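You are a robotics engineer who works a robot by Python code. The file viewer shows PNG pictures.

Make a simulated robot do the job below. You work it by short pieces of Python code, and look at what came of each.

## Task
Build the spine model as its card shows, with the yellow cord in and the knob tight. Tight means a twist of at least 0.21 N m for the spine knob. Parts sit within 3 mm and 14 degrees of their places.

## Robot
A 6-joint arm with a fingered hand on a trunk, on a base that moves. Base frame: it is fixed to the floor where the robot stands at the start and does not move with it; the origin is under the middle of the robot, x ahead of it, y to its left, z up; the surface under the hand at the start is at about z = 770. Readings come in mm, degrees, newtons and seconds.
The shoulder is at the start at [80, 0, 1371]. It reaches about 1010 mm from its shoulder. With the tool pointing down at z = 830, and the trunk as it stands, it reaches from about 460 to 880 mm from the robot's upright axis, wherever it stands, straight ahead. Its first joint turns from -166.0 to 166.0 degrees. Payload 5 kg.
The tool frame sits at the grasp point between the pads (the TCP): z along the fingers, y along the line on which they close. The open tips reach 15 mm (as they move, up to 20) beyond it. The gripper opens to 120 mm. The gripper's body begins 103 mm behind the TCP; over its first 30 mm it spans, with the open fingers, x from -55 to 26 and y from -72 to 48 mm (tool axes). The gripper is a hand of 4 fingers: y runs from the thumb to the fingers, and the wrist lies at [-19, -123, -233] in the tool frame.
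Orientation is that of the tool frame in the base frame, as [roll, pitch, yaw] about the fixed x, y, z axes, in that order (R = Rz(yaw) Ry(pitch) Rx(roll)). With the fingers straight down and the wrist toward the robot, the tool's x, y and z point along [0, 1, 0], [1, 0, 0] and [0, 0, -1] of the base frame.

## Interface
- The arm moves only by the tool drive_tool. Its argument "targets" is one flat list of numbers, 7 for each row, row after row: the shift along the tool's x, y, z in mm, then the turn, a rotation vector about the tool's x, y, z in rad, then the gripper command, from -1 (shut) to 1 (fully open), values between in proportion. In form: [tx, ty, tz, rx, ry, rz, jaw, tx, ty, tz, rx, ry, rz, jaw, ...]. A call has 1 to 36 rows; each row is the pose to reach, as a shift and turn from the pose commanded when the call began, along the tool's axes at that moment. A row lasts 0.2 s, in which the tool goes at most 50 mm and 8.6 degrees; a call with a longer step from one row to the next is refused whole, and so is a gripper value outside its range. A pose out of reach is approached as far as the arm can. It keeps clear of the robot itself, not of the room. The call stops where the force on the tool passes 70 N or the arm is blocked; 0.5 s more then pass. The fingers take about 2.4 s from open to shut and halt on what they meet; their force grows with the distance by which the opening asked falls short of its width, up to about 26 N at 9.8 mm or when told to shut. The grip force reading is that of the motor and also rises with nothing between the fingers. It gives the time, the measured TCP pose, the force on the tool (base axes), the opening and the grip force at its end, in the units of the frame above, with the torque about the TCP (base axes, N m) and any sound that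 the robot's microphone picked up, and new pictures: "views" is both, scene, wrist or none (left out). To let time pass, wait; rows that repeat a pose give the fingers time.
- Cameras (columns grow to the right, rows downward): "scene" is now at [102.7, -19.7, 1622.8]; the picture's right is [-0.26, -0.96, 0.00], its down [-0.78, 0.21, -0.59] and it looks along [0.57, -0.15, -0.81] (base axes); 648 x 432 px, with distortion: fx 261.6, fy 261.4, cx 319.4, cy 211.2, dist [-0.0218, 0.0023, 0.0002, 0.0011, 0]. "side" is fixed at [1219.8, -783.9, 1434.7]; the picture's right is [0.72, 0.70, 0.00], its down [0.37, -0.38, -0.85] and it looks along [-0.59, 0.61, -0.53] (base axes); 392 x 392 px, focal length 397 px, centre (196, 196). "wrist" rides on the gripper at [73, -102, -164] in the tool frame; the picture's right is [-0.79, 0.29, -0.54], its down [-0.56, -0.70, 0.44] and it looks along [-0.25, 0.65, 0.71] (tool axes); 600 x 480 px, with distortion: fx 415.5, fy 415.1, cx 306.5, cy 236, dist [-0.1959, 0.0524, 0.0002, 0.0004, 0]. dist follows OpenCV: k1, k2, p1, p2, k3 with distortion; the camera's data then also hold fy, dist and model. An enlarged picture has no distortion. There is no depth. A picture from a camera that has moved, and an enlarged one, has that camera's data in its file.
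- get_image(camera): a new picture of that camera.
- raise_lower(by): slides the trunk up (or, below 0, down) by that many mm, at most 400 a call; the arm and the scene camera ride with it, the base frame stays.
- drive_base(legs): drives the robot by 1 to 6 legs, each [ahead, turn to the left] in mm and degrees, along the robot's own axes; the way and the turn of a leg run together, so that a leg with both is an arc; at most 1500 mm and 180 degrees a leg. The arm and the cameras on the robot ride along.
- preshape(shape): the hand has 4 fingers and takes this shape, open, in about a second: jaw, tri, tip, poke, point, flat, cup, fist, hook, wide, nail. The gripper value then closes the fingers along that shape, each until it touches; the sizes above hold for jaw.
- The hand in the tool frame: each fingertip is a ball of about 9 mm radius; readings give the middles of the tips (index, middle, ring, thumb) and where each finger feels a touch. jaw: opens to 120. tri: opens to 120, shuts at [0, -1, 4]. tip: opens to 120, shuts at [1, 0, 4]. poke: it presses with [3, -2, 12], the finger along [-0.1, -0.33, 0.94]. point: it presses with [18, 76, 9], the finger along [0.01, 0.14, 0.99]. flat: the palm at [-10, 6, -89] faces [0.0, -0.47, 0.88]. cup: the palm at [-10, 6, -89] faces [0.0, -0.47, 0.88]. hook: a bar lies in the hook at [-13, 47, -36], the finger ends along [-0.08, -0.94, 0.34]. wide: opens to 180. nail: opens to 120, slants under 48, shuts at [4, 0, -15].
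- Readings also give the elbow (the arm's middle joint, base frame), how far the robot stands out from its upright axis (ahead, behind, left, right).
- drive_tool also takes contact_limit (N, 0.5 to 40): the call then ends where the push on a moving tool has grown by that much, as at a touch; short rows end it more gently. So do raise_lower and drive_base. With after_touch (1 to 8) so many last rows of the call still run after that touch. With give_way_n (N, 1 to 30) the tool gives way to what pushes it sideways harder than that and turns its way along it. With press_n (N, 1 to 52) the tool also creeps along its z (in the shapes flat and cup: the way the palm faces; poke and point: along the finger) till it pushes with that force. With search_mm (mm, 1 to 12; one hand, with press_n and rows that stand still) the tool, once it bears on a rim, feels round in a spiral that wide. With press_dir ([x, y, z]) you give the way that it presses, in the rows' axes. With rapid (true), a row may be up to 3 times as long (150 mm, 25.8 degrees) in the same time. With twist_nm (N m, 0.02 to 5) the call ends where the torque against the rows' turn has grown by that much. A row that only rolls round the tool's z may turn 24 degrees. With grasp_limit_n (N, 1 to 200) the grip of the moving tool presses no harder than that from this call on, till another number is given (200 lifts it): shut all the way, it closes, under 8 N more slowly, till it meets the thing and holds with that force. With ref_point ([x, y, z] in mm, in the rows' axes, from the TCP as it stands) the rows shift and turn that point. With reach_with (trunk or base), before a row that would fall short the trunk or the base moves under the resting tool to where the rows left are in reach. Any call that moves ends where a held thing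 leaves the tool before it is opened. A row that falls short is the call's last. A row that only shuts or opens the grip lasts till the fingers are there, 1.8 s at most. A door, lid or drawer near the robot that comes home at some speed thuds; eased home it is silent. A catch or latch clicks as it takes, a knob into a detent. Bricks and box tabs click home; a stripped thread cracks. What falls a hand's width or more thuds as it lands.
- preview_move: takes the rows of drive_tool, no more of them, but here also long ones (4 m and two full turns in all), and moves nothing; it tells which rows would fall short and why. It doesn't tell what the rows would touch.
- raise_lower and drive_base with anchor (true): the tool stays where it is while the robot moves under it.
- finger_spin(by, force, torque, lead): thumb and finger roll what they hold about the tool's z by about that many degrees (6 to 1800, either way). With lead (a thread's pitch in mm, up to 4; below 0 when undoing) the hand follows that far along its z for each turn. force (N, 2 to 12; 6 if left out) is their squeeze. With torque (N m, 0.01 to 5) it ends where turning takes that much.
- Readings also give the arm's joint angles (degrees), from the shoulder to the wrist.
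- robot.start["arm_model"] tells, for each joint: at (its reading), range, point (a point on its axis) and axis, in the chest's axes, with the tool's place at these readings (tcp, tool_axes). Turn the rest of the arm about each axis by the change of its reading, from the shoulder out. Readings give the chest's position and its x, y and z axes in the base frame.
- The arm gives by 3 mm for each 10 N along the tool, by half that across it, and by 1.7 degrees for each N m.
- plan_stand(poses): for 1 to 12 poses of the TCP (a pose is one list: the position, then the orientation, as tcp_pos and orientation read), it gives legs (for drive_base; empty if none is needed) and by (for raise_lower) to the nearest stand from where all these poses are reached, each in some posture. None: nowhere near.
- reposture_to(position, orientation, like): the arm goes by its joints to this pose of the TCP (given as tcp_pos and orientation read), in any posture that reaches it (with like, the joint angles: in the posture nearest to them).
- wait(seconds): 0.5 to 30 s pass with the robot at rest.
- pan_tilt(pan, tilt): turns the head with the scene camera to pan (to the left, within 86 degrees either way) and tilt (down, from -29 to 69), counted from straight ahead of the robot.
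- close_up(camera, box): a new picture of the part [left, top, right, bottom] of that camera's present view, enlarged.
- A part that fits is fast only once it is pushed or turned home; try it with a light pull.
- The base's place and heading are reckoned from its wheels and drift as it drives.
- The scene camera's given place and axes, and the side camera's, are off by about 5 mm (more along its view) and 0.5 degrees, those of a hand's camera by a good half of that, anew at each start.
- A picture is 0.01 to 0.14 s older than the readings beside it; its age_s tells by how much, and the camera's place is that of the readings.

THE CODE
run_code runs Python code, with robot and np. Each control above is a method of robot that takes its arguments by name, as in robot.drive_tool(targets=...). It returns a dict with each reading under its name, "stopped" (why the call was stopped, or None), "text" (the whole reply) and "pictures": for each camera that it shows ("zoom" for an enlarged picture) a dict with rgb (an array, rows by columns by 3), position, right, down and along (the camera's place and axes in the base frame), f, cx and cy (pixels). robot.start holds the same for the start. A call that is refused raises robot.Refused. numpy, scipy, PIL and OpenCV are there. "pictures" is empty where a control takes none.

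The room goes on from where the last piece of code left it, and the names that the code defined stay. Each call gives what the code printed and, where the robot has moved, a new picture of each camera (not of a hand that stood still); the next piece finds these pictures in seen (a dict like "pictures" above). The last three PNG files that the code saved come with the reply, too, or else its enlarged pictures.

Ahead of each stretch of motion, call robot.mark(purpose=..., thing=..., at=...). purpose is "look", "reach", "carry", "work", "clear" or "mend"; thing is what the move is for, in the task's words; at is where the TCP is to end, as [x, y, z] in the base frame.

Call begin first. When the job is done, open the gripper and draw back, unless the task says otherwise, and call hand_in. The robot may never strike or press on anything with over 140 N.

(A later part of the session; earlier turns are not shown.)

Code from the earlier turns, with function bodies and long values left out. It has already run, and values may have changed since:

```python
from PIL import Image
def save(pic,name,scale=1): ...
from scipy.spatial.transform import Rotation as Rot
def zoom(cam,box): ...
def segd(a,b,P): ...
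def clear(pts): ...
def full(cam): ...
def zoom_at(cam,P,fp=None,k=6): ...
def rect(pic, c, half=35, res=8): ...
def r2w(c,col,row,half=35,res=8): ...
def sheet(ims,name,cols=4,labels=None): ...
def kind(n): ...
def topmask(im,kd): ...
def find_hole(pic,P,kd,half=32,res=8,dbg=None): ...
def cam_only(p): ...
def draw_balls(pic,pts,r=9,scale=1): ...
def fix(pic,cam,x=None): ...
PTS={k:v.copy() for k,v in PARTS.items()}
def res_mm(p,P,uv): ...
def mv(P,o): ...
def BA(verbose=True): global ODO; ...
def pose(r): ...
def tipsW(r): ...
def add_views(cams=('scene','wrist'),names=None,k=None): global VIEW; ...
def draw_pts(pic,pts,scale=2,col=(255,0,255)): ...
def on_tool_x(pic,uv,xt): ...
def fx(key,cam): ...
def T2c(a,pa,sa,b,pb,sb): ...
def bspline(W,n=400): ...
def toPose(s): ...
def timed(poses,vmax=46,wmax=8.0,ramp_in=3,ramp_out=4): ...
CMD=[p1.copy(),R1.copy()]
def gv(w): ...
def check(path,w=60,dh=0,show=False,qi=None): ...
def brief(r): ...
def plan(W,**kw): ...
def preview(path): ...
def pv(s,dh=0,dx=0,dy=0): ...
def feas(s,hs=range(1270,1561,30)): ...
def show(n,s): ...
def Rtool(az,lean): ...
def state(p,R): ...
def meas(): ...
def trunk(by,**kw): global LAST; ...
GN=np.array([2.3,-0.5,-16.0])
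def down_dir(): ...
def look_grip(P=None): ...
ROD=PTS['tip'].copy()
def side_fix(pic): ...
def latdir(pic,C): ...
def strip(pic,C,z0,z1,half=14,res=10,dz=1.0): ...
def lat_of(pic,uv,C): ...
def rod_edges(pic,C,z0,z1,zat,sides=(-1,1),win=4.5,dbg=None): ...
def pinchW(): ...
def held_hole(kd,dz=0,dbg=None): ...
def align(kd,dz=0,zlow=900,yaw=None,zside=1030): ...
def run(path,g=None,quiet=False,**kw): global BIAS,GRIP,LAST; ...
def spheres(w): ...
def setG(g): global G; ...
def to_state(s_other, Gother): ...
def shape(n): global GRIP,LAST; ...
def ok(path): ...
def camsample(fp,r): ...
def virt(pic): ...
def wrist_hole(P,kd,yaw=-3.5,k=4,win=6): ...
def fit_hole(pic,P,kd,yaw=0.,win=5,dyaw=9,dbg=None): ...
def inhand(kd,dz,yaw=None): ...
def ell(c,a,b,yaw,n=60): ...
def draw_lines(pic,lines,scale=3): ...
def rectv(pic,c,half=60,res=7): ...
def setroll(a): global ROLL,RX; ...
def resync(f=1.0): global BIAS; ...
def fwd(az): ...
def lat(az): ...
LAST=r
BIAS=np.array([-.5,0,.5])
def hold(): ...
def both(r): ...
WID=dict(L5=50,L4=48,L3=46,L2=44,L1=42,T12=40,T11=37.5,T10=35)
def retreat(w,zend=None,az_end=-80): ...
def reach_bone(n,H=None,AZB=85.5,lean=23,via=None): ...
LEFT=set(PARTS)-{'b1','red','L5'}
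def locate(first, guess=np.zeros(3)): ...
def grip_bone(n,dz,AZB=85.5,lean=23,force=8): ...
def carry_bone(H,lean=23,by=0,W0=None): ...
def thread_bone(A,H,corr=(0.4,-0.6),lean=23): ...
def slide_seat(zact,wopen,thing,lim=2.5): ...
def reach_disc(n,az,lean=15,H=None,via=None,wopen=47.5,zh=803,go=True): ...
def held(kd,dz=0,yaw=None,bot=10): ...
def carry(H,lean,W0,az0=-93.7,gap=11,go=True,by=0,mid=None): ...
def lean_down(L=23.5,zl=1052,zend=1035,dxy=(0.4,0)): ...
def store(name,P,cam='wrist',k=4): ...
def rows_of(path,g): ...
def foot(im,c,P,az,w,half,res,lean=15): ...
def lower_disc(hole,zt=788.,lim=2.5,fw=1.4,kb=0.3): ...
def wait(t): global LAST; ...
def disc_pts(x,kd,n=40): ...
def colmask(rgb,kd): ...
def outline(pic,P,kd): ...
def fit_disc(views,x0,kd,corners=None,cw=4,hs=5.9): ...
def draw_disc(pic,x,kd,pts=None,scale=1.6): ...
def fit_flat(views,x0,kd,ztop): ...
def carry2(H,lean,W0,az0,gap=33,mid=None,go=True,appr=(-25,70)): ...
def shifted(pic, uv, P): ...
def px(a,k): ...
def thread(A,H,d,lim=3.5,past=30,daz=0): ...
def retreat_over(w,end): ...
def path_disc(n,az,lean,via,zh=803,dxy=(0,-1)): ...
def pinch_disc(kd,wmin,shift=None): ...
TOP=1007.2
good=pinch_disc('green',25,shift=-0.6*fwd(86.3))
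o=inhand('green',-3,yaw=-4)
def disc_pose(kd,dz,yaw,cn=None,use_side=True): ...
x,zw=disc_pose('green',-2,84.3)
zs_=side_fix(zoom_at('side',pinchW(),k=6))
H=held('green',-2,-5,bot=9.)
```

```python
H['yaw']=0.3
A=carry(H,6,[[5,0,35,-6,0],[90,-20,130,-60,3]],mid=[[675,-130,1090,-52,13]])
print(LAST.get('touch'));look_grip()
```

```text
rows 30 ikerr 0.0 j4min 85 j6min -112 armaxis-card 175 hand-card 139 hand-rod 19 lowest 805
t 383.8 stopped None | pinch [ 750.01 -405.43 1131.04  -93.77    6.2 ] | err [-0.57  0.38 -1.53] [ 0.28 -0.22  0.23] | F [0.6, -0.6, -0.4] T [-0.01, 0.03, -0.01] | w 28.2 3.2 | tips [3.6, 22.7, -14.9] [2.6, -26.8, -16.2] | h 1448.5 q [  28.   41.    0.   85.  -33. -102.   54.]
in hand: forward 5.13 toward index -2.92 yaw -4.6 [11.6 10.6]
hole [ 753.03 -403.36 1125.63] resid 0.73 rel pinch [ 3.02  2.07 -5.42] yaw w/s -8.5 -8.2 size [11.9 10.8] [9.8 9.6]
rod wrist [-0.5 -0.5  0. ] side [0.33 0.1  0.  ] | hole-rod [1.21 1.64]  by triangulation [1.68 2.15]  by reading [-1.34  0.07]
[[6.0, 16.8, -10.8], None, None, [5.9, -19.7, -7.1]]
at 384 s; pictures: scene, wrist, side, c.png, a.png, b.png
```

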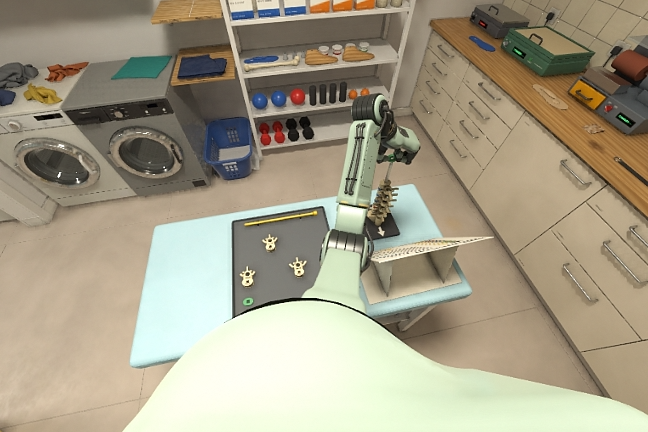

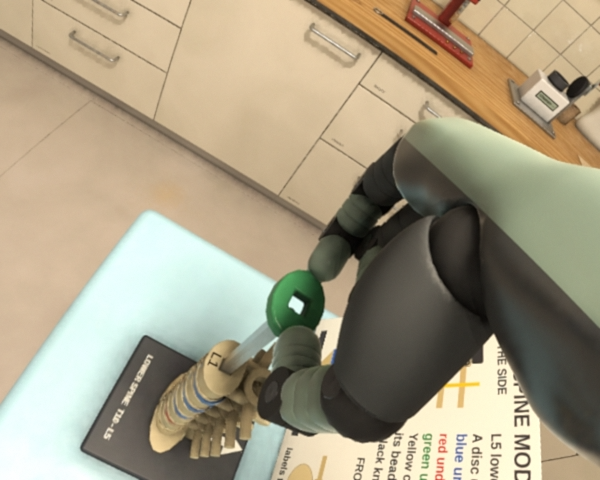

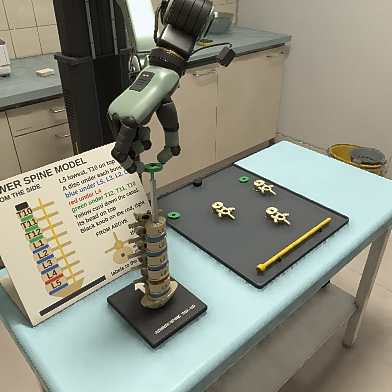

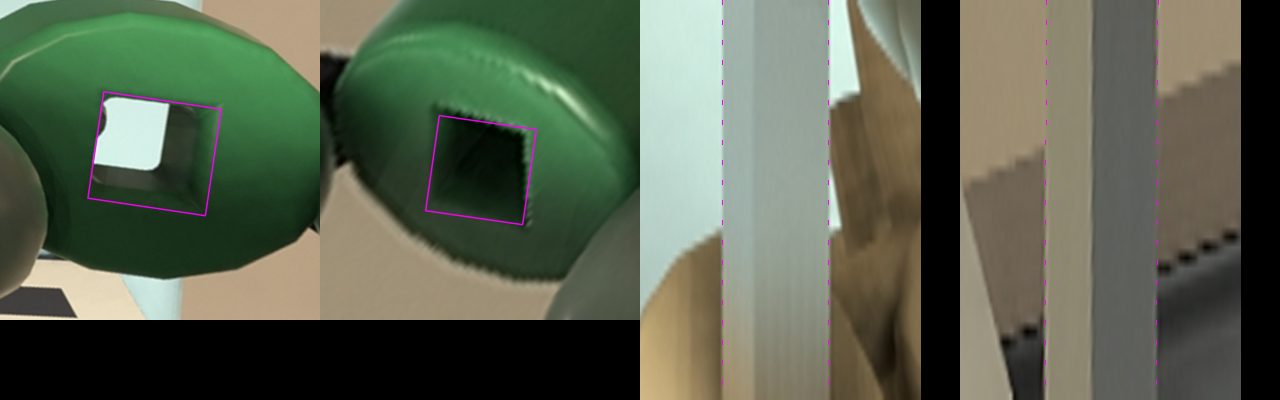

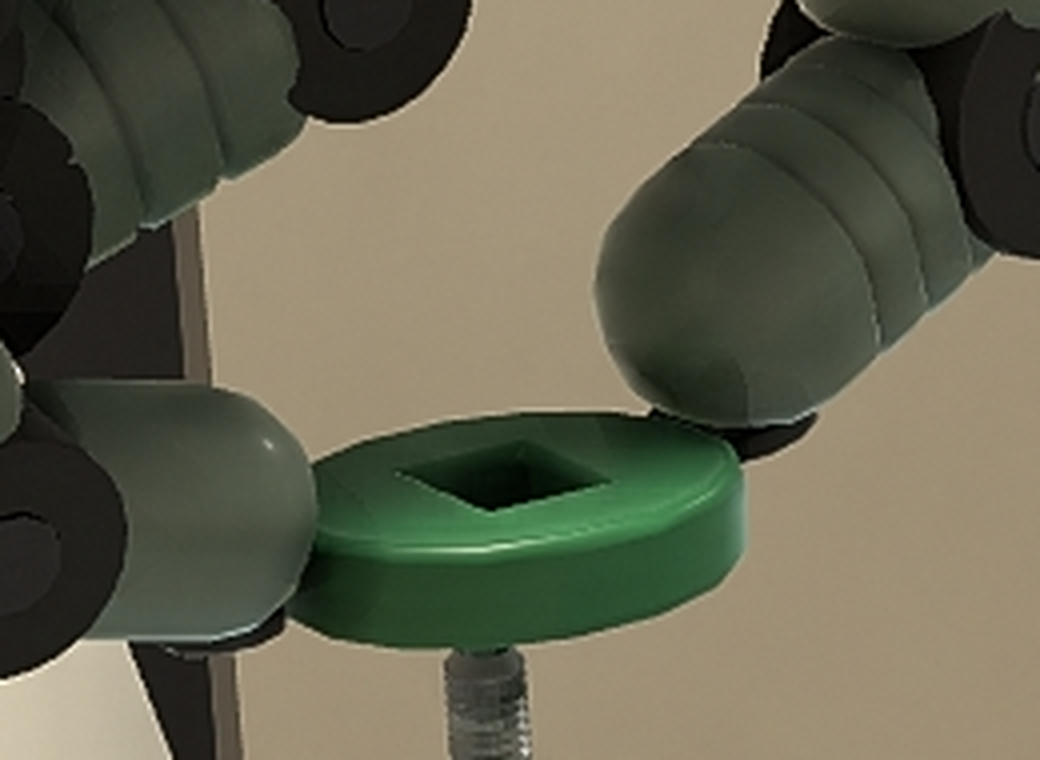

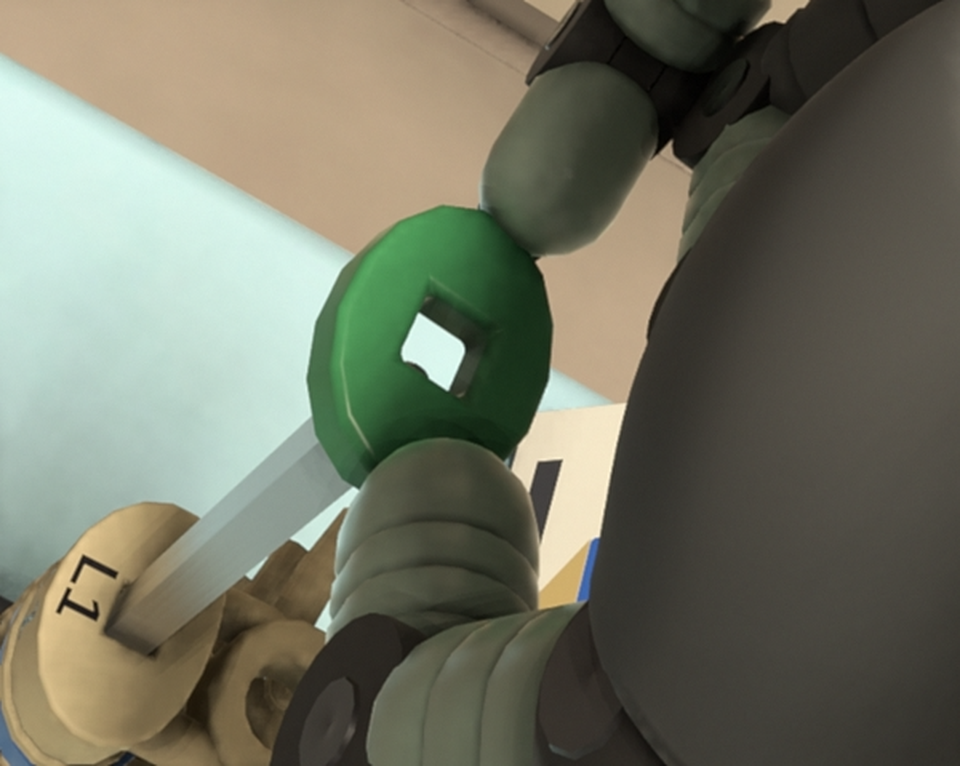

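```python
s=state(*CMD);setG(np.array([5.5,-2.,-9.]));s=state(*CMD)
XY=s[:2]+[-1.6,-1.0];ds=[0.6,1.8,4,7,10,13,16,18.5,21,23.5,26,29,33,37]
r=run([toPose(np.r_[s[:2]+(XY-s[:2])*min(1,(i+1)/2),s[2]-d,s[3]+min(3.5,0.7*(i+1)),s[4]]) for i,d in enumerate(ds)],contact_limit=4)
print(r.get('touch'));look_grip()
```

```text
t 386.9 stopped None | pinch [ 752.35 -405.77 1086.69  -90.47    6.  ] | err [-0.69 -0.04 -2.23] [ 0.3  -0.    0.03] | F [-1.2, 0.0, 0.4] T [-0.02, -0.01, -0.02] | w 28.5 2.7 | tips [4.2, 23.3, -13.5] [3.0, -25.6, -16.4] | h 1448.5 q [ 28.  38.   0.  85. -31. -97.  53.]
[[5.2, 17.4, -11.3], None, None, [7.0, -18.6, -7.6]]
at 387 s; pictures: scene, wrist, side, a.png, b.png
```

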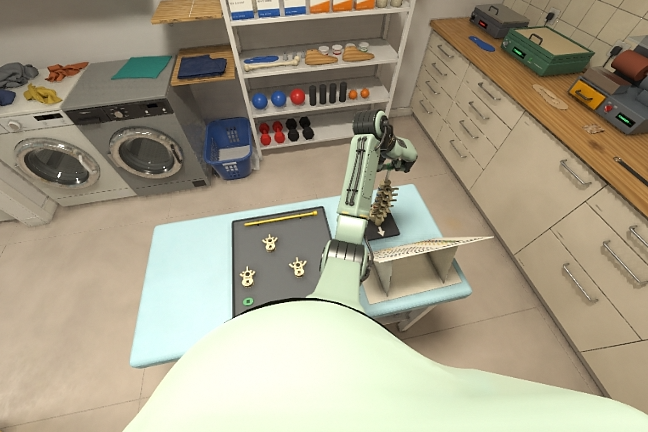

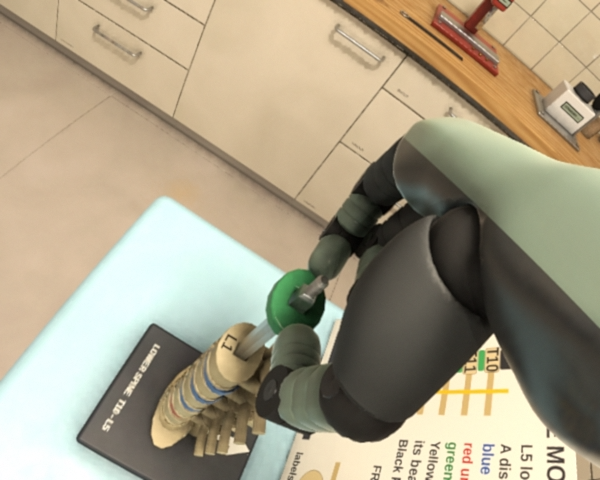

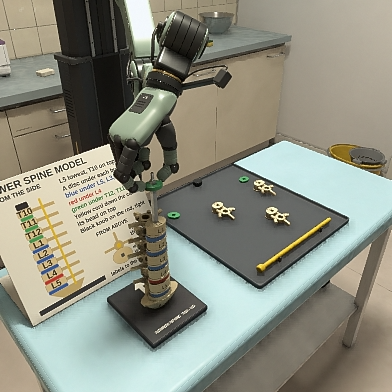

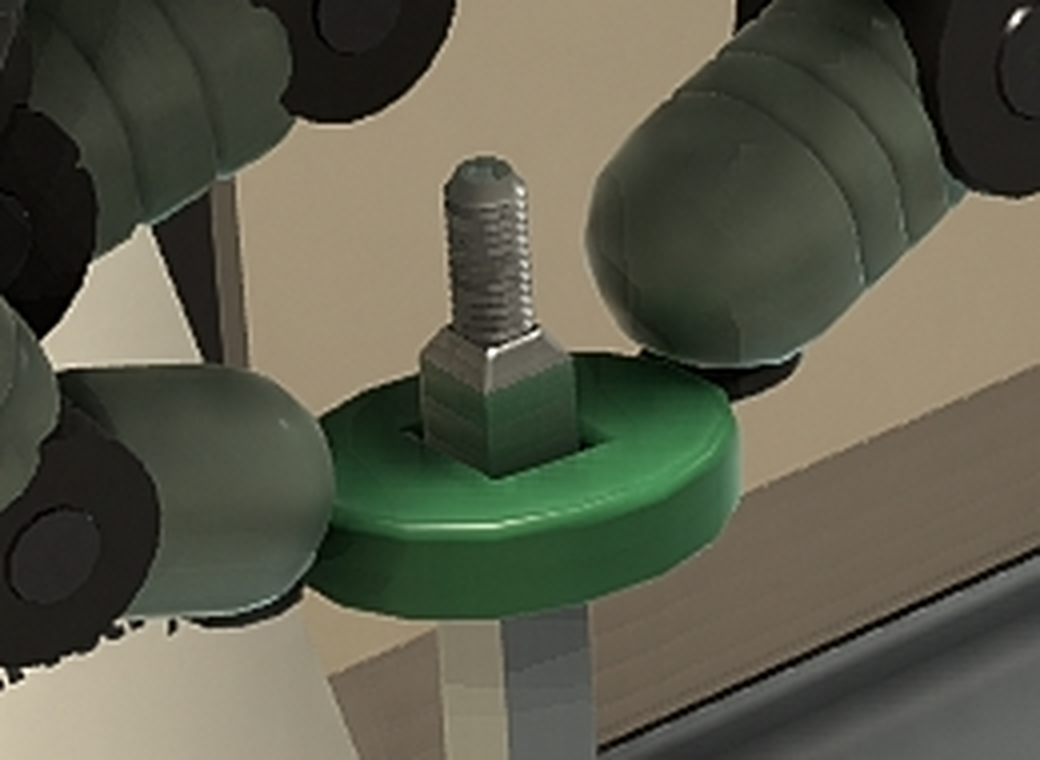

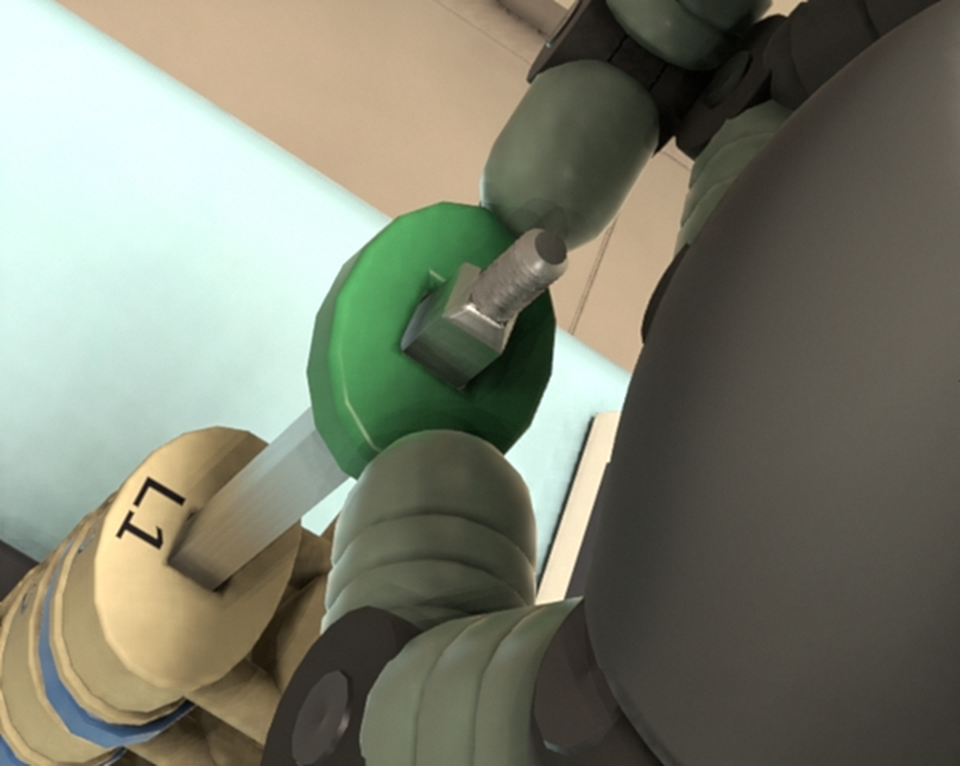

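```python
s=state(*CMD);zc=TOP+6.5-BIAS[2]
zs=list(np.arange(s[2]-3,zc+6,-4.9))+list(zc+np.array([4.5,2.5,1,-.5,-2,-3.5]))
path=[toPose(np.r_[s[:2]+[-0.5,0],z,s[3],np.interp(z,[1033,s[2]],[17.5,s[4]])]) for z in zs]
T=check(path,w=30);print(T[:,5].round(0));assert ok(path)
r=run(path,contact_limit=5);print(r.get('touch'),'expected',TOP+6.5)
if pinchW()[2]<TOP+11:
    robot.mark(purpose='clear',thing='green disc',at=[690.,-265.,1040.])
    r=run(hold(),gv(42))
save(zoom_at('side',pinchW(),k=6),'a.png',2)
```

```text
rows 20 ikerr 0.0 j4min 85 j6min -96 armaxis-card 135 hand-card 200 hand-rod 3 lowest 1000
[3. 3. 3. 3. 4. 4. 4. 5. 5. 5. 5. 6. 6. 6. 6. 6. 6. 6. 6. 6.]
t 391.7 stopped stopped in row 20: the force on the tool changed by as much as was asked; the commanded pose now lies on the row's line, as far along as the tool got | pinch [ 749.98 -405.61 1014.39  -90.27   17.4 ] | err [-2.57  0.08 -1.79] [0.1  0.1  0.23] | F [-0.2, 0.5, 1.9] T [-0.01, -0.02, 0.0] | w 28.4 5.2 | tips [3.9, 22.2, -15.6] [3.0, -25.6, -16.4] | h 1448.5 q [ 30.  28.   0.  87. -25. -82.  62.]
[[6.1, 16.2, -9.4], None, None, [8.1, -18.6, -9.4]] expected 1013.7
t 393.2 stopped None | pinch [ 751.08 -405.49 1012.18  -90.2    17.4 ] | err [-1.47  0.18 -3.99] [0.  0.1 0.3] | F [0.1, 0.2, -0.5] T [0.0, 0.02, 0.0] | w 42.2 0.0 | tips [3.2, 30.3, -15.3] [2.2, -31.8, -15.9] | h 1448.5 q [ 30.  28.   0.  87. -25. -81.  62.]
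at 393 s; pictures: scene, wrist, side, a.png
```

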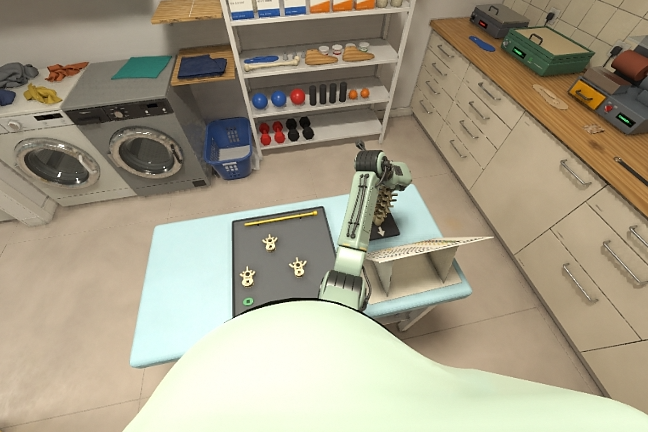

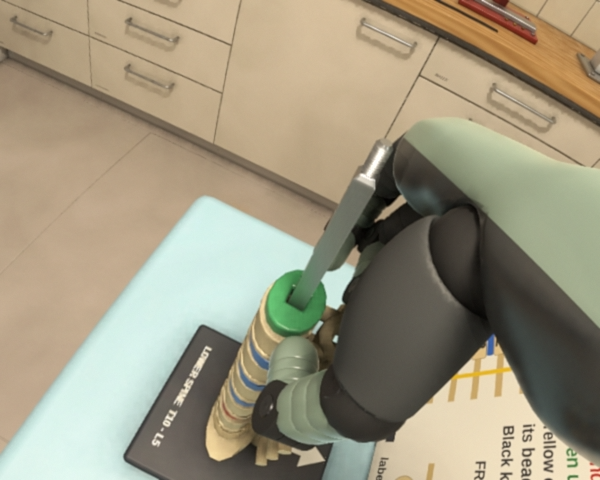

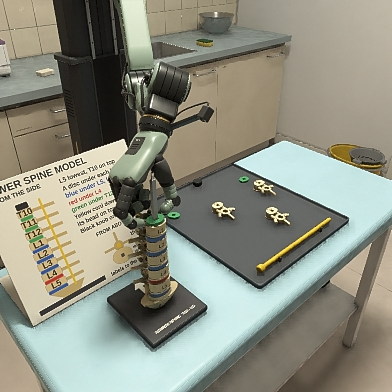

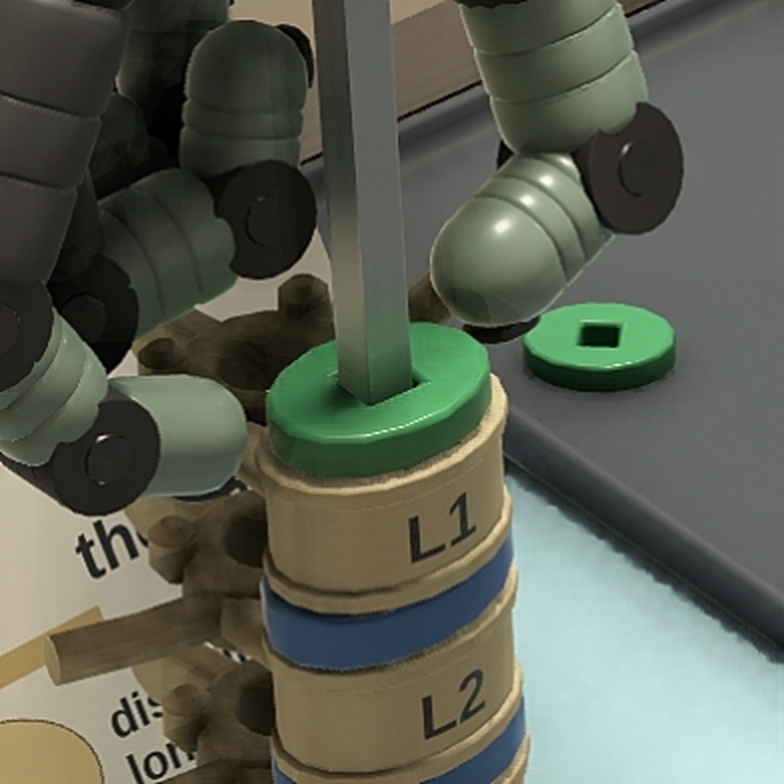

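```python
TOP=1014.3
setG(GN);setroll(1.8)
retreat(42,zend=1055,az_end=-60)
shape('tip');brief(LAST)
def reach_bone2(n,lean,via,AZB=85.5,wadd=14):
    b=PTS[n];robot.mark(purpose='reach',thing='bone '+n,at=[float(b[0]),float(b[1]),795.])
    e=np.r_[b[:2]+[2,-2.5],810,AZB,lean]
    path=plan(via+[e+[2,-2,55,-6,0],e+[0,0,28,0,0],e+[0,0,13,0,0],e],ramp_out=5);T=check(path,w=70)
    assert ok(path+[toPose(e-[0,0,d,0,0]) for d in (10,22)]) and T[:,3].min()>88 and T[:,4].min()>40 and T[:,5].min()>20
    r=run(path,np.interp(np.arange(len(path)),[0,10],[.8,gv(WID[n]+wadd)]))
    try: sh=locate(n,-BIAS*[0,0,1])
    except Exception as ex: sh=-BIAS*[0,0,1];print('no locate')
    look_grip();o=wrist_hole(b+sh,'bone',win=7);print(o['P'],o['yaw'],o['size']);Image.fromarray(o['img']).save('c.png');return sh
sh=reach_bone2('T12',11,[[670,-80,1010,-5,13],[625,110,920,60,10]])
```

```text
rows 10 ikerr 0.0 j4min 89 j6min -92 armaxis-card 138 hand-card 148 hand-rod 10 lowest 1003
t 395.6 stopped None | pinch [ 683.55 -265.19 1050.68  -60.23   20.3 ] | err [-1.36 -0.18 -4.3 ] [ 0.07 -0.31 -0.23] | F [0.1, 0.7, -0.1] T [0.0, -0.01, 0.01] | w 42.2 0.0 | tips [3.2, 30.3, -15.3] [2.2, -31.8, -15.9] | h 1448.5 q [ 29.  11.   0. 118.  -5. -87.  36.]
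t 396.5 stopped None | pinch [ 688.3  -262.77 1030.83  -59.6    20.2 ] | err [ 0.14  0.04 -0.88] [0.06 0.01 0.54] | F [0.0, -1.1, 0.2] T [-0.02, -0.01, 0.0] | w 110.5 0.0 | tips [1.6, 62.5, 5.1] [0.6, -69.4, 2.8] | h 1448.5 q [ 30.  11.   0. 118.  -5. -87.  36.]
rows 23 ikerr 0.0 j4min 78 j6min -100 armaxis-card 173 hand-card 142 hand-rod 90 lowest 799
t 401.8 stopped None | pinch [604.97 144.71 813.21  85.5   11.3 ] | err [-2.97 -0.46  3.21] [ 0.02  0.3  -0.  ] | F [0.2, 0.2, -0.7] T [0.02, 0.01, -0.03] | w 54.1 0.0 | tips [-0.3, 35.9, 5.1] [0.0, -37.0, 3.8] | h 1448.5 q [ -2.  13.   0.  79.  40. -97. -77.]
shift [ 3.34 -2.02 -5.16] {'T12': np.float64(0.2), 'g3': np.float64(0.3)}
[609.25 145.62 795.27] -3.88505228167394 [9.3 9.4]
at 402 s; pictures: scene, wrist, side, a.png, b.png, c.png
```

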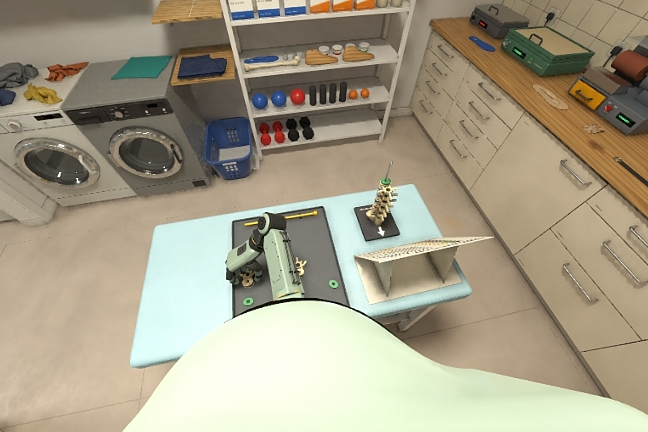

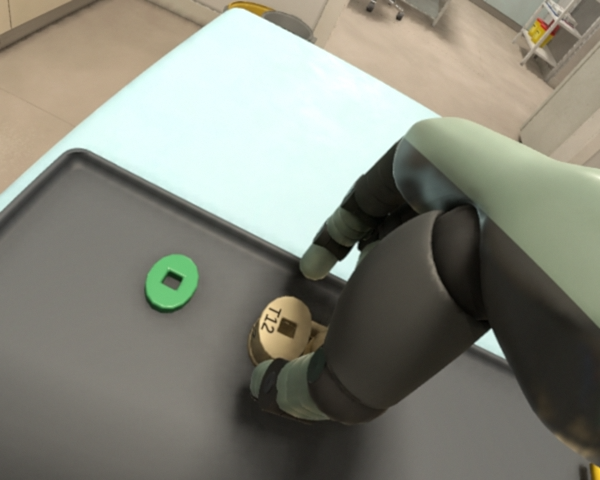

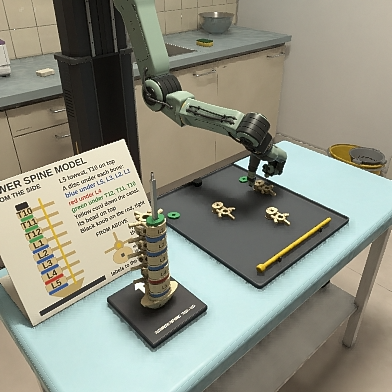

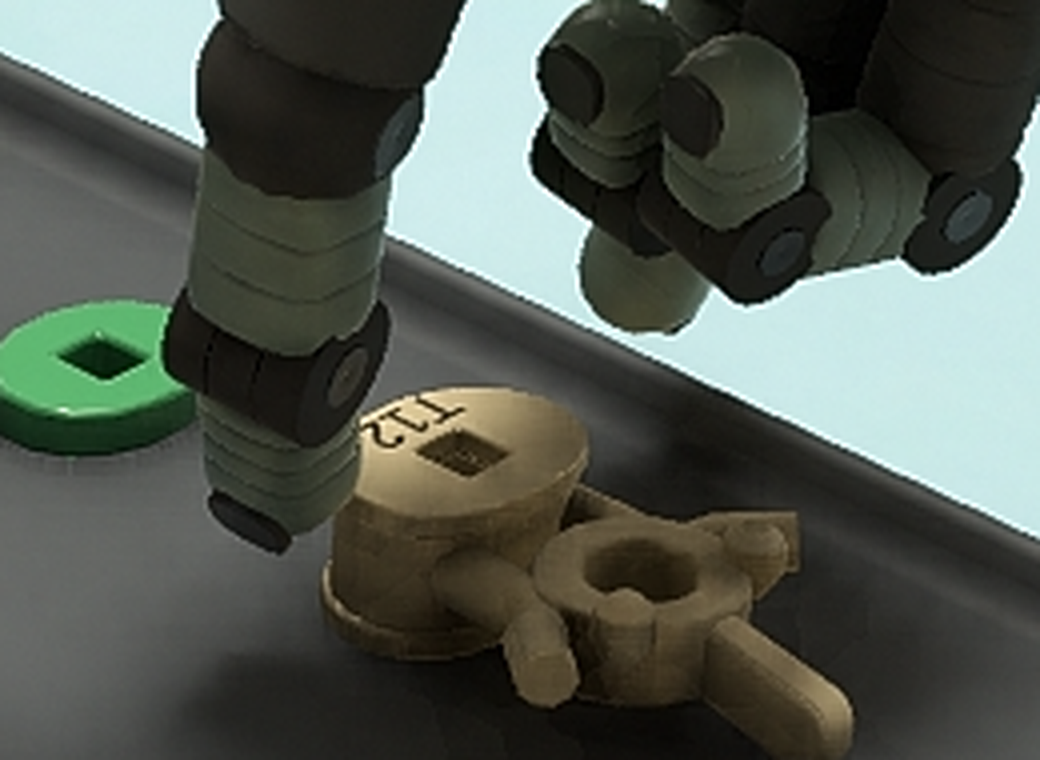

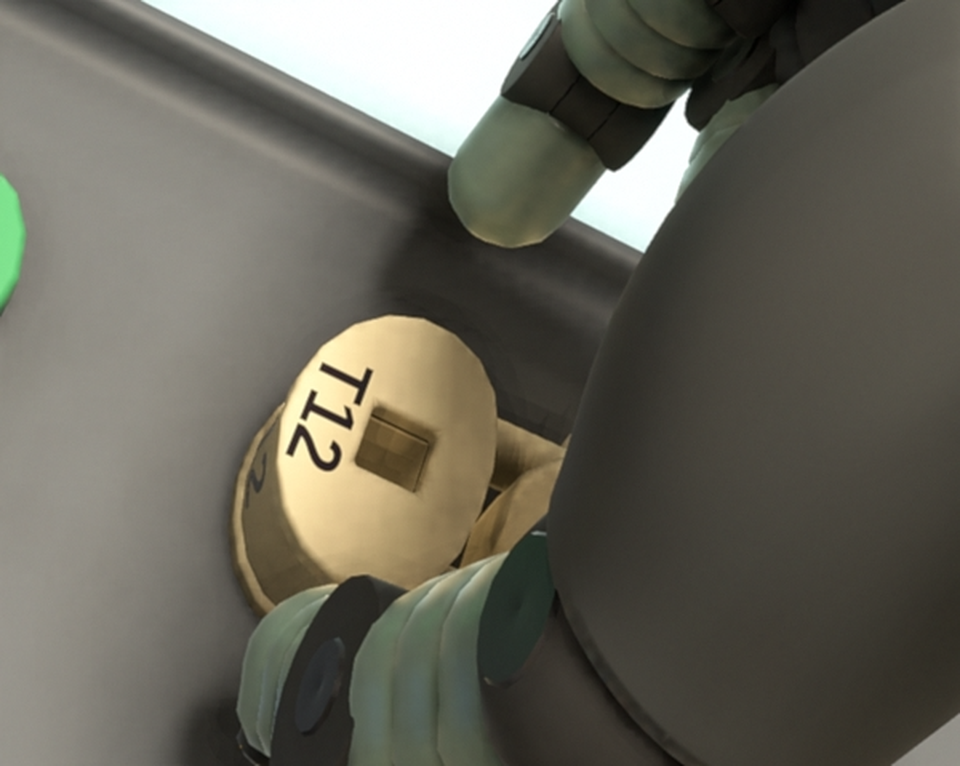

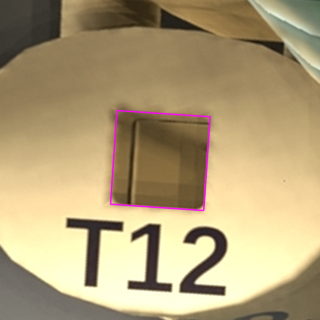

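```python
def grip_bone2(n,hole,dz,lean,AZB=85.5,force=8,hg=12.0):
    xy=hole[:2]-0.9*fwd(AZB)+0.6*lat(AZB);s=state(*CMD);zg=779+hg-dz
    r=run([toPose(np.r_[0.3*s[:2]+0.7*xy,s[2]-4,AZB,lean])]+[toPose(np.r_[xy,z,AZB,lean]) for z in np.linspace(s[2]-9,zg,4)],contact_limit=3)
    print(r.get('touch'));assert not r['stopped']
    robot.mark(purpose='carry',thing='bone '+n,at=[float(ROD[0]),float(ROD[1]),float(TOP+16)])
    r=run(hold(),-1,grasp_limit_n=force);print(r.get('touch'))
    assert both(r) and r['width']>WID[n]-11
    zp=pinchW()[2]+1.0;top=PTS[n][2]-zp;LEFT.discard(n)
    return held('bone',top,yaw=-3,bot=zp-778)
H=grip_bone2('T12',np.array([609.1,145.3]),2.7,11);print(H);look_grip()
```

```text
t 403.3 stopped None | pinch [607.67 145.61 792.11  85.5   11.3 ] | err [-2.36 -0.22  3.81] [ 0.02  0.3  -0.  ] | F [-0.7, 0.7, 0.1] T [-0.02, -0.03, 0.0] | w 54.1 0.1 | tips [-0.3, 35.9, 5.1] [0.0, -37.0, 3.8] | h 1448.5 q [ -2.  14.   0.  75.  40. -94. -79.]
None
t 405.0 stopped None | pinch [607.57 145.71 792.01  85.5   11.3 ] | err [-2.46 -0.12  3.71] [ 0.02  0.3  -0.  ] | F [1.2, 0.4, 0.6] T [0.02, 0.02, -0.03] | w 35.6 7.5 | tips [0.1, 26.5, 3.8] [0.1, -26.9, 3.3] | h 1448.5 q [ -2.  14.   0.  75.  40. -94. -79.]
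[[-0.6, 19.9, 4.6], None, None, [1.4, -18.5, 4.4]]
in hand: forward -0.18 toward index 0.78 yaw -2.8 [9.5 9.3]
{'kd': 'bone', 'top': np.float64(7.416397682402248), 'bot': np.float64(15.013619225009734), 'f': np.float64(-0.18489119389983458), 'l': np.float64(0.779402779246074), 'yaw': np.float64(-2.807473859163025)}
at 405 s; pictures: scene, wrist, side, a.png, b.png
```

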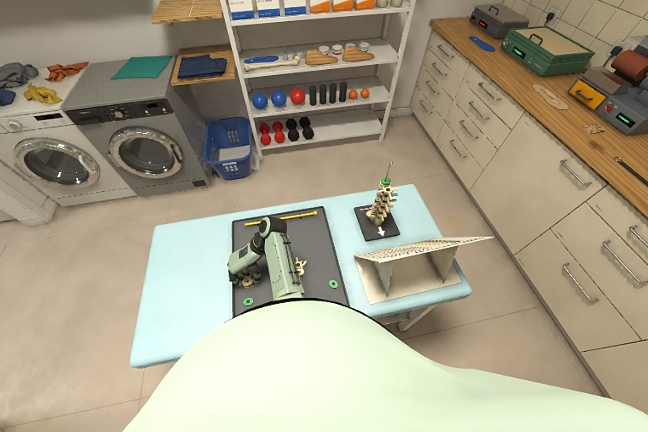

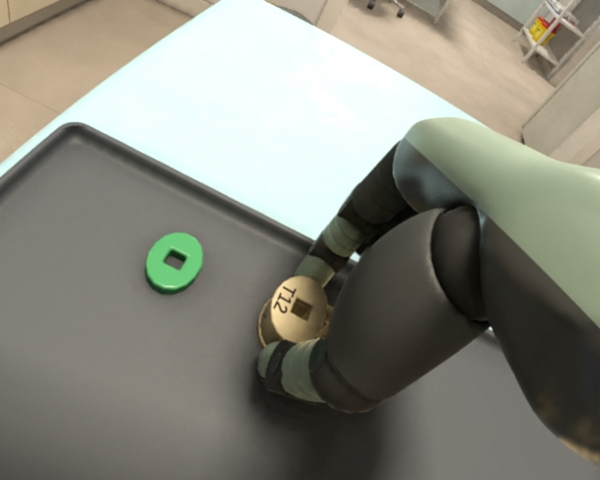

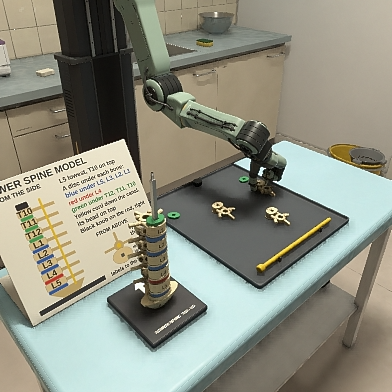

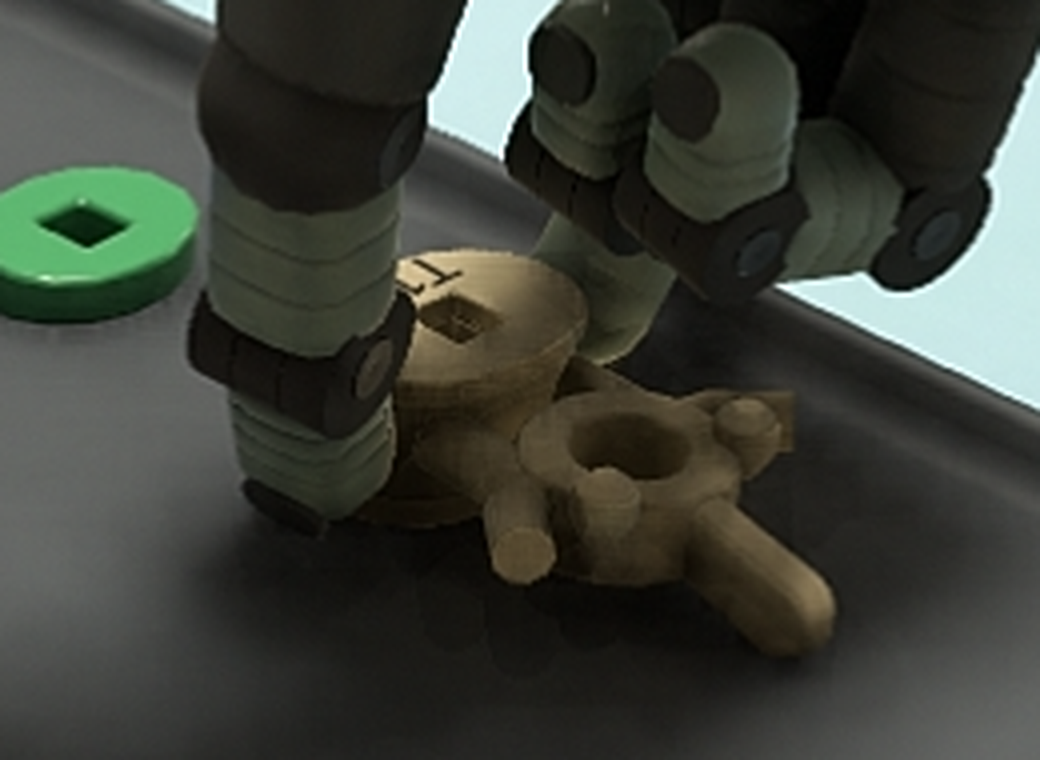

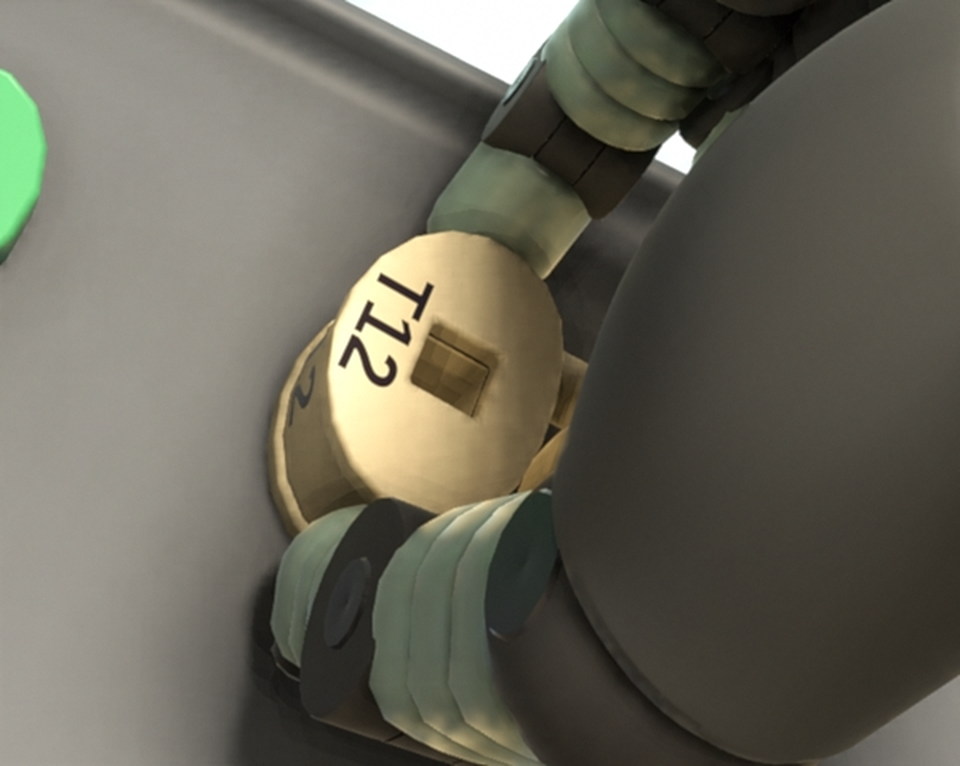

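```python
H['top']=8.;H['bot']=14.2
A=carry(H,11,[[0,0,40,0,0],[25,-40,130,-45,1]],mid=[[680,-90,1075,-25,13],[705,-235,1170,-72,12]])
```

```text
rows 30 ikerr 0.0 j4min 76 j6min -114 armaxis-card 169 hand-card 191 hand-rod 26 lowest 788
t 411.5 stopped None | pinch [ 752.56 -405.82 1135.31  -90.66   10.8 ] | err [-0.72 -1.22 -0.47] [0.2  0.2  0.23] | F [0.5, -0.1, -0.7] T [0.03, -0.05, 0.01] | w 35.0 7.7 | tips [-0.3, 26.1, 4.1] [0.1, -26.9, 3.3] | h 1448.5 q [  28.   40.    0.   91.  -30. -101.   52.]
in hand: forward -0.23 toward index 0.43 yaw -3.5 [9.3 9.2]
hole [ 752.52 -406.33 1145.28] resid 0.21 rel pinch [-0.03 -0.5   9.97] yaw w/s -4.5 -2.2 size [9.2 9.2] [9.4 9.2]
rod wrist [-2.5  -1.1  -0.01] side [ 0.46 -0.    0.01] | hole-rod [-0.33  0.62]  by triangulation [ 1.17 -0.82]  by reading [ 1.2  -0.32]
at 412 s; pictures: scene, wrist, side, c.png
```

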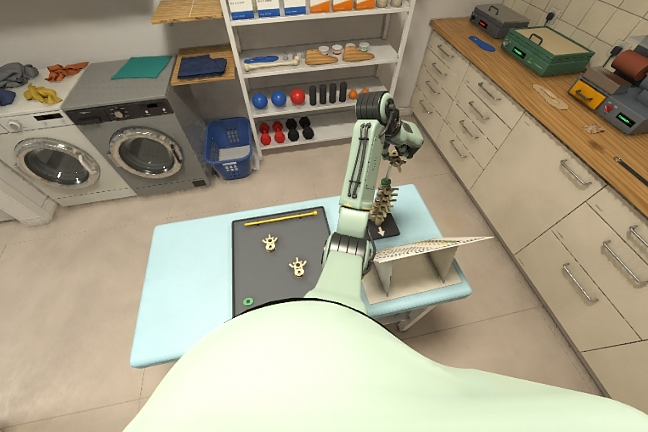

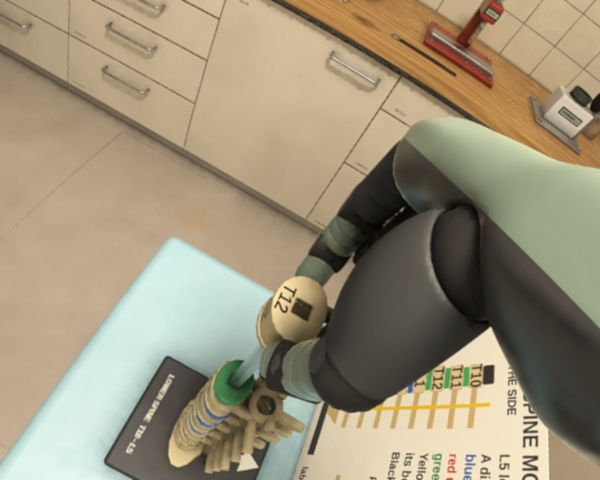

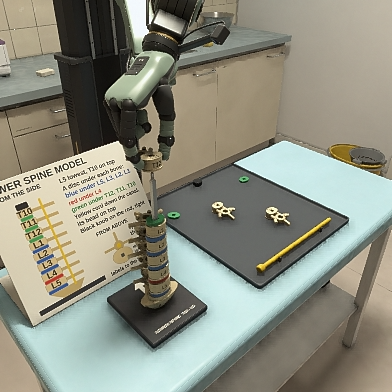

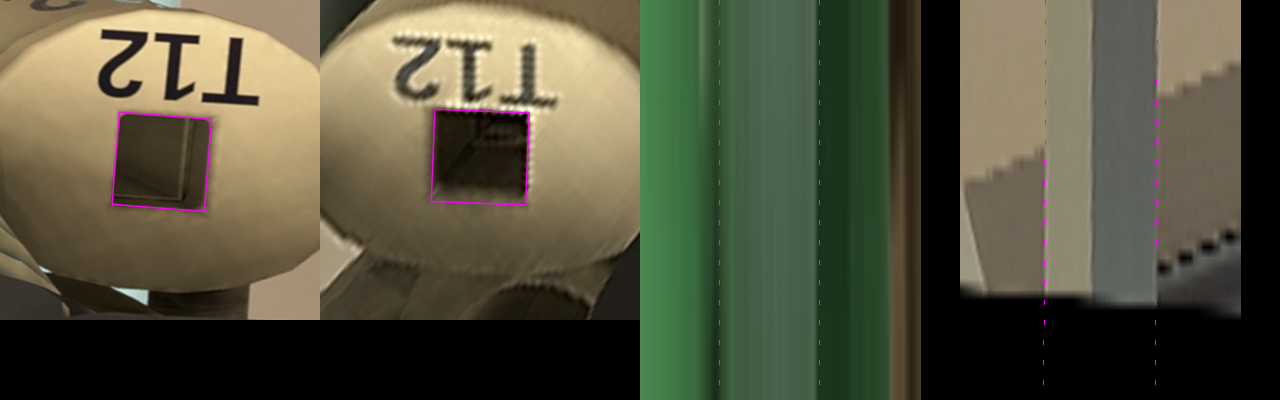

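```python
A['P']=A['P']-[0,0,1]
r=thread(A,H,np.array([-0.4,0.1]),lim=4.5,past=39,daz=0.3)
if not r['stopped'] and both(r): slide_seat(TOP+13.8,50,'bone T12')
else: look_grip()
```

```text
t 414.9 stopped None | pinch [ 752.64 -404.72 1086.3   -90.18   10.7 ] | err [-0.23 -0.21 -0.69] [0.1  0.3  0.41] | F [0.5, -1.1, 0.6] T [-0.03, -0.03, -0.01] | w 34.6 8.3 | tips [0.0, 26.5, 4.8] [-0.5, -26.2, 3.1] | h 1448.5 q [ 29.  37.   0.  89. -29. -96.  54.]
[[0.6, 21.0, 4.2], None, None, [0.9, -19.1, 4.3]]
in hand: forward -0.11 toward index 0.97 yaw -4.3 [9.3 9.6]
t 416.1 stopped None | pinch [ 752.84 -405.52 1037.9   -90.18   10.7 ] | err [-0.03 -0.41  0.83] [0.1  0.3  0.41] | F [-0.6, 0.1, -0.4] T [0.0, -0.03, 0.01] | w 34.5 8.6 | tips [0.0, 26.5, 4.8] [-0.5, -26.2, 3.1] | h 1448.5 q [ 29.  34.   0.  86. -29. -90.  58.]
t 417.6 stopped stopped in row 4: the force on the tool changed by as much as was asked; the commanded pose now lies on the row's line, as far along as the tool got | pinch [ 754.34 -405.32 1030.3   -90.18   10.7 ] | err [ 1.47 -0.21  0.51] [0.1  0.3  0.41] | F [-0.4, -0.3, 0.1] T [0.0, -0.03, 0.01] | w 33.3 7.8 | tips [0.4, 23.8, 3.8] [0.4, -23.8, 2.9] | h 1448.5 q [ 29.  33.   0.  85. -29. -89.  58.]
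seated at 1030.3036584019064 expected 1028.1
t 419.1 stopped None | pinch [ 754.55 -405.32 1030.31  -90.18   10.8 ] | err [ 1.67 -0.21  0.51] [0.1  0.2  0.41] | F [0.4, -0.7, 0.1] T [0.01, 0.01, 0.0] | w 49.9 0.0 | tips [0.3, 33.5, 4.5] [-1.1, -35.4, 2.8] | h 1448.5 q [ 29.  33.   0.  85. -29. -89.  58.]
at 419 s; pictures: scene, wrist, side, a.png
```

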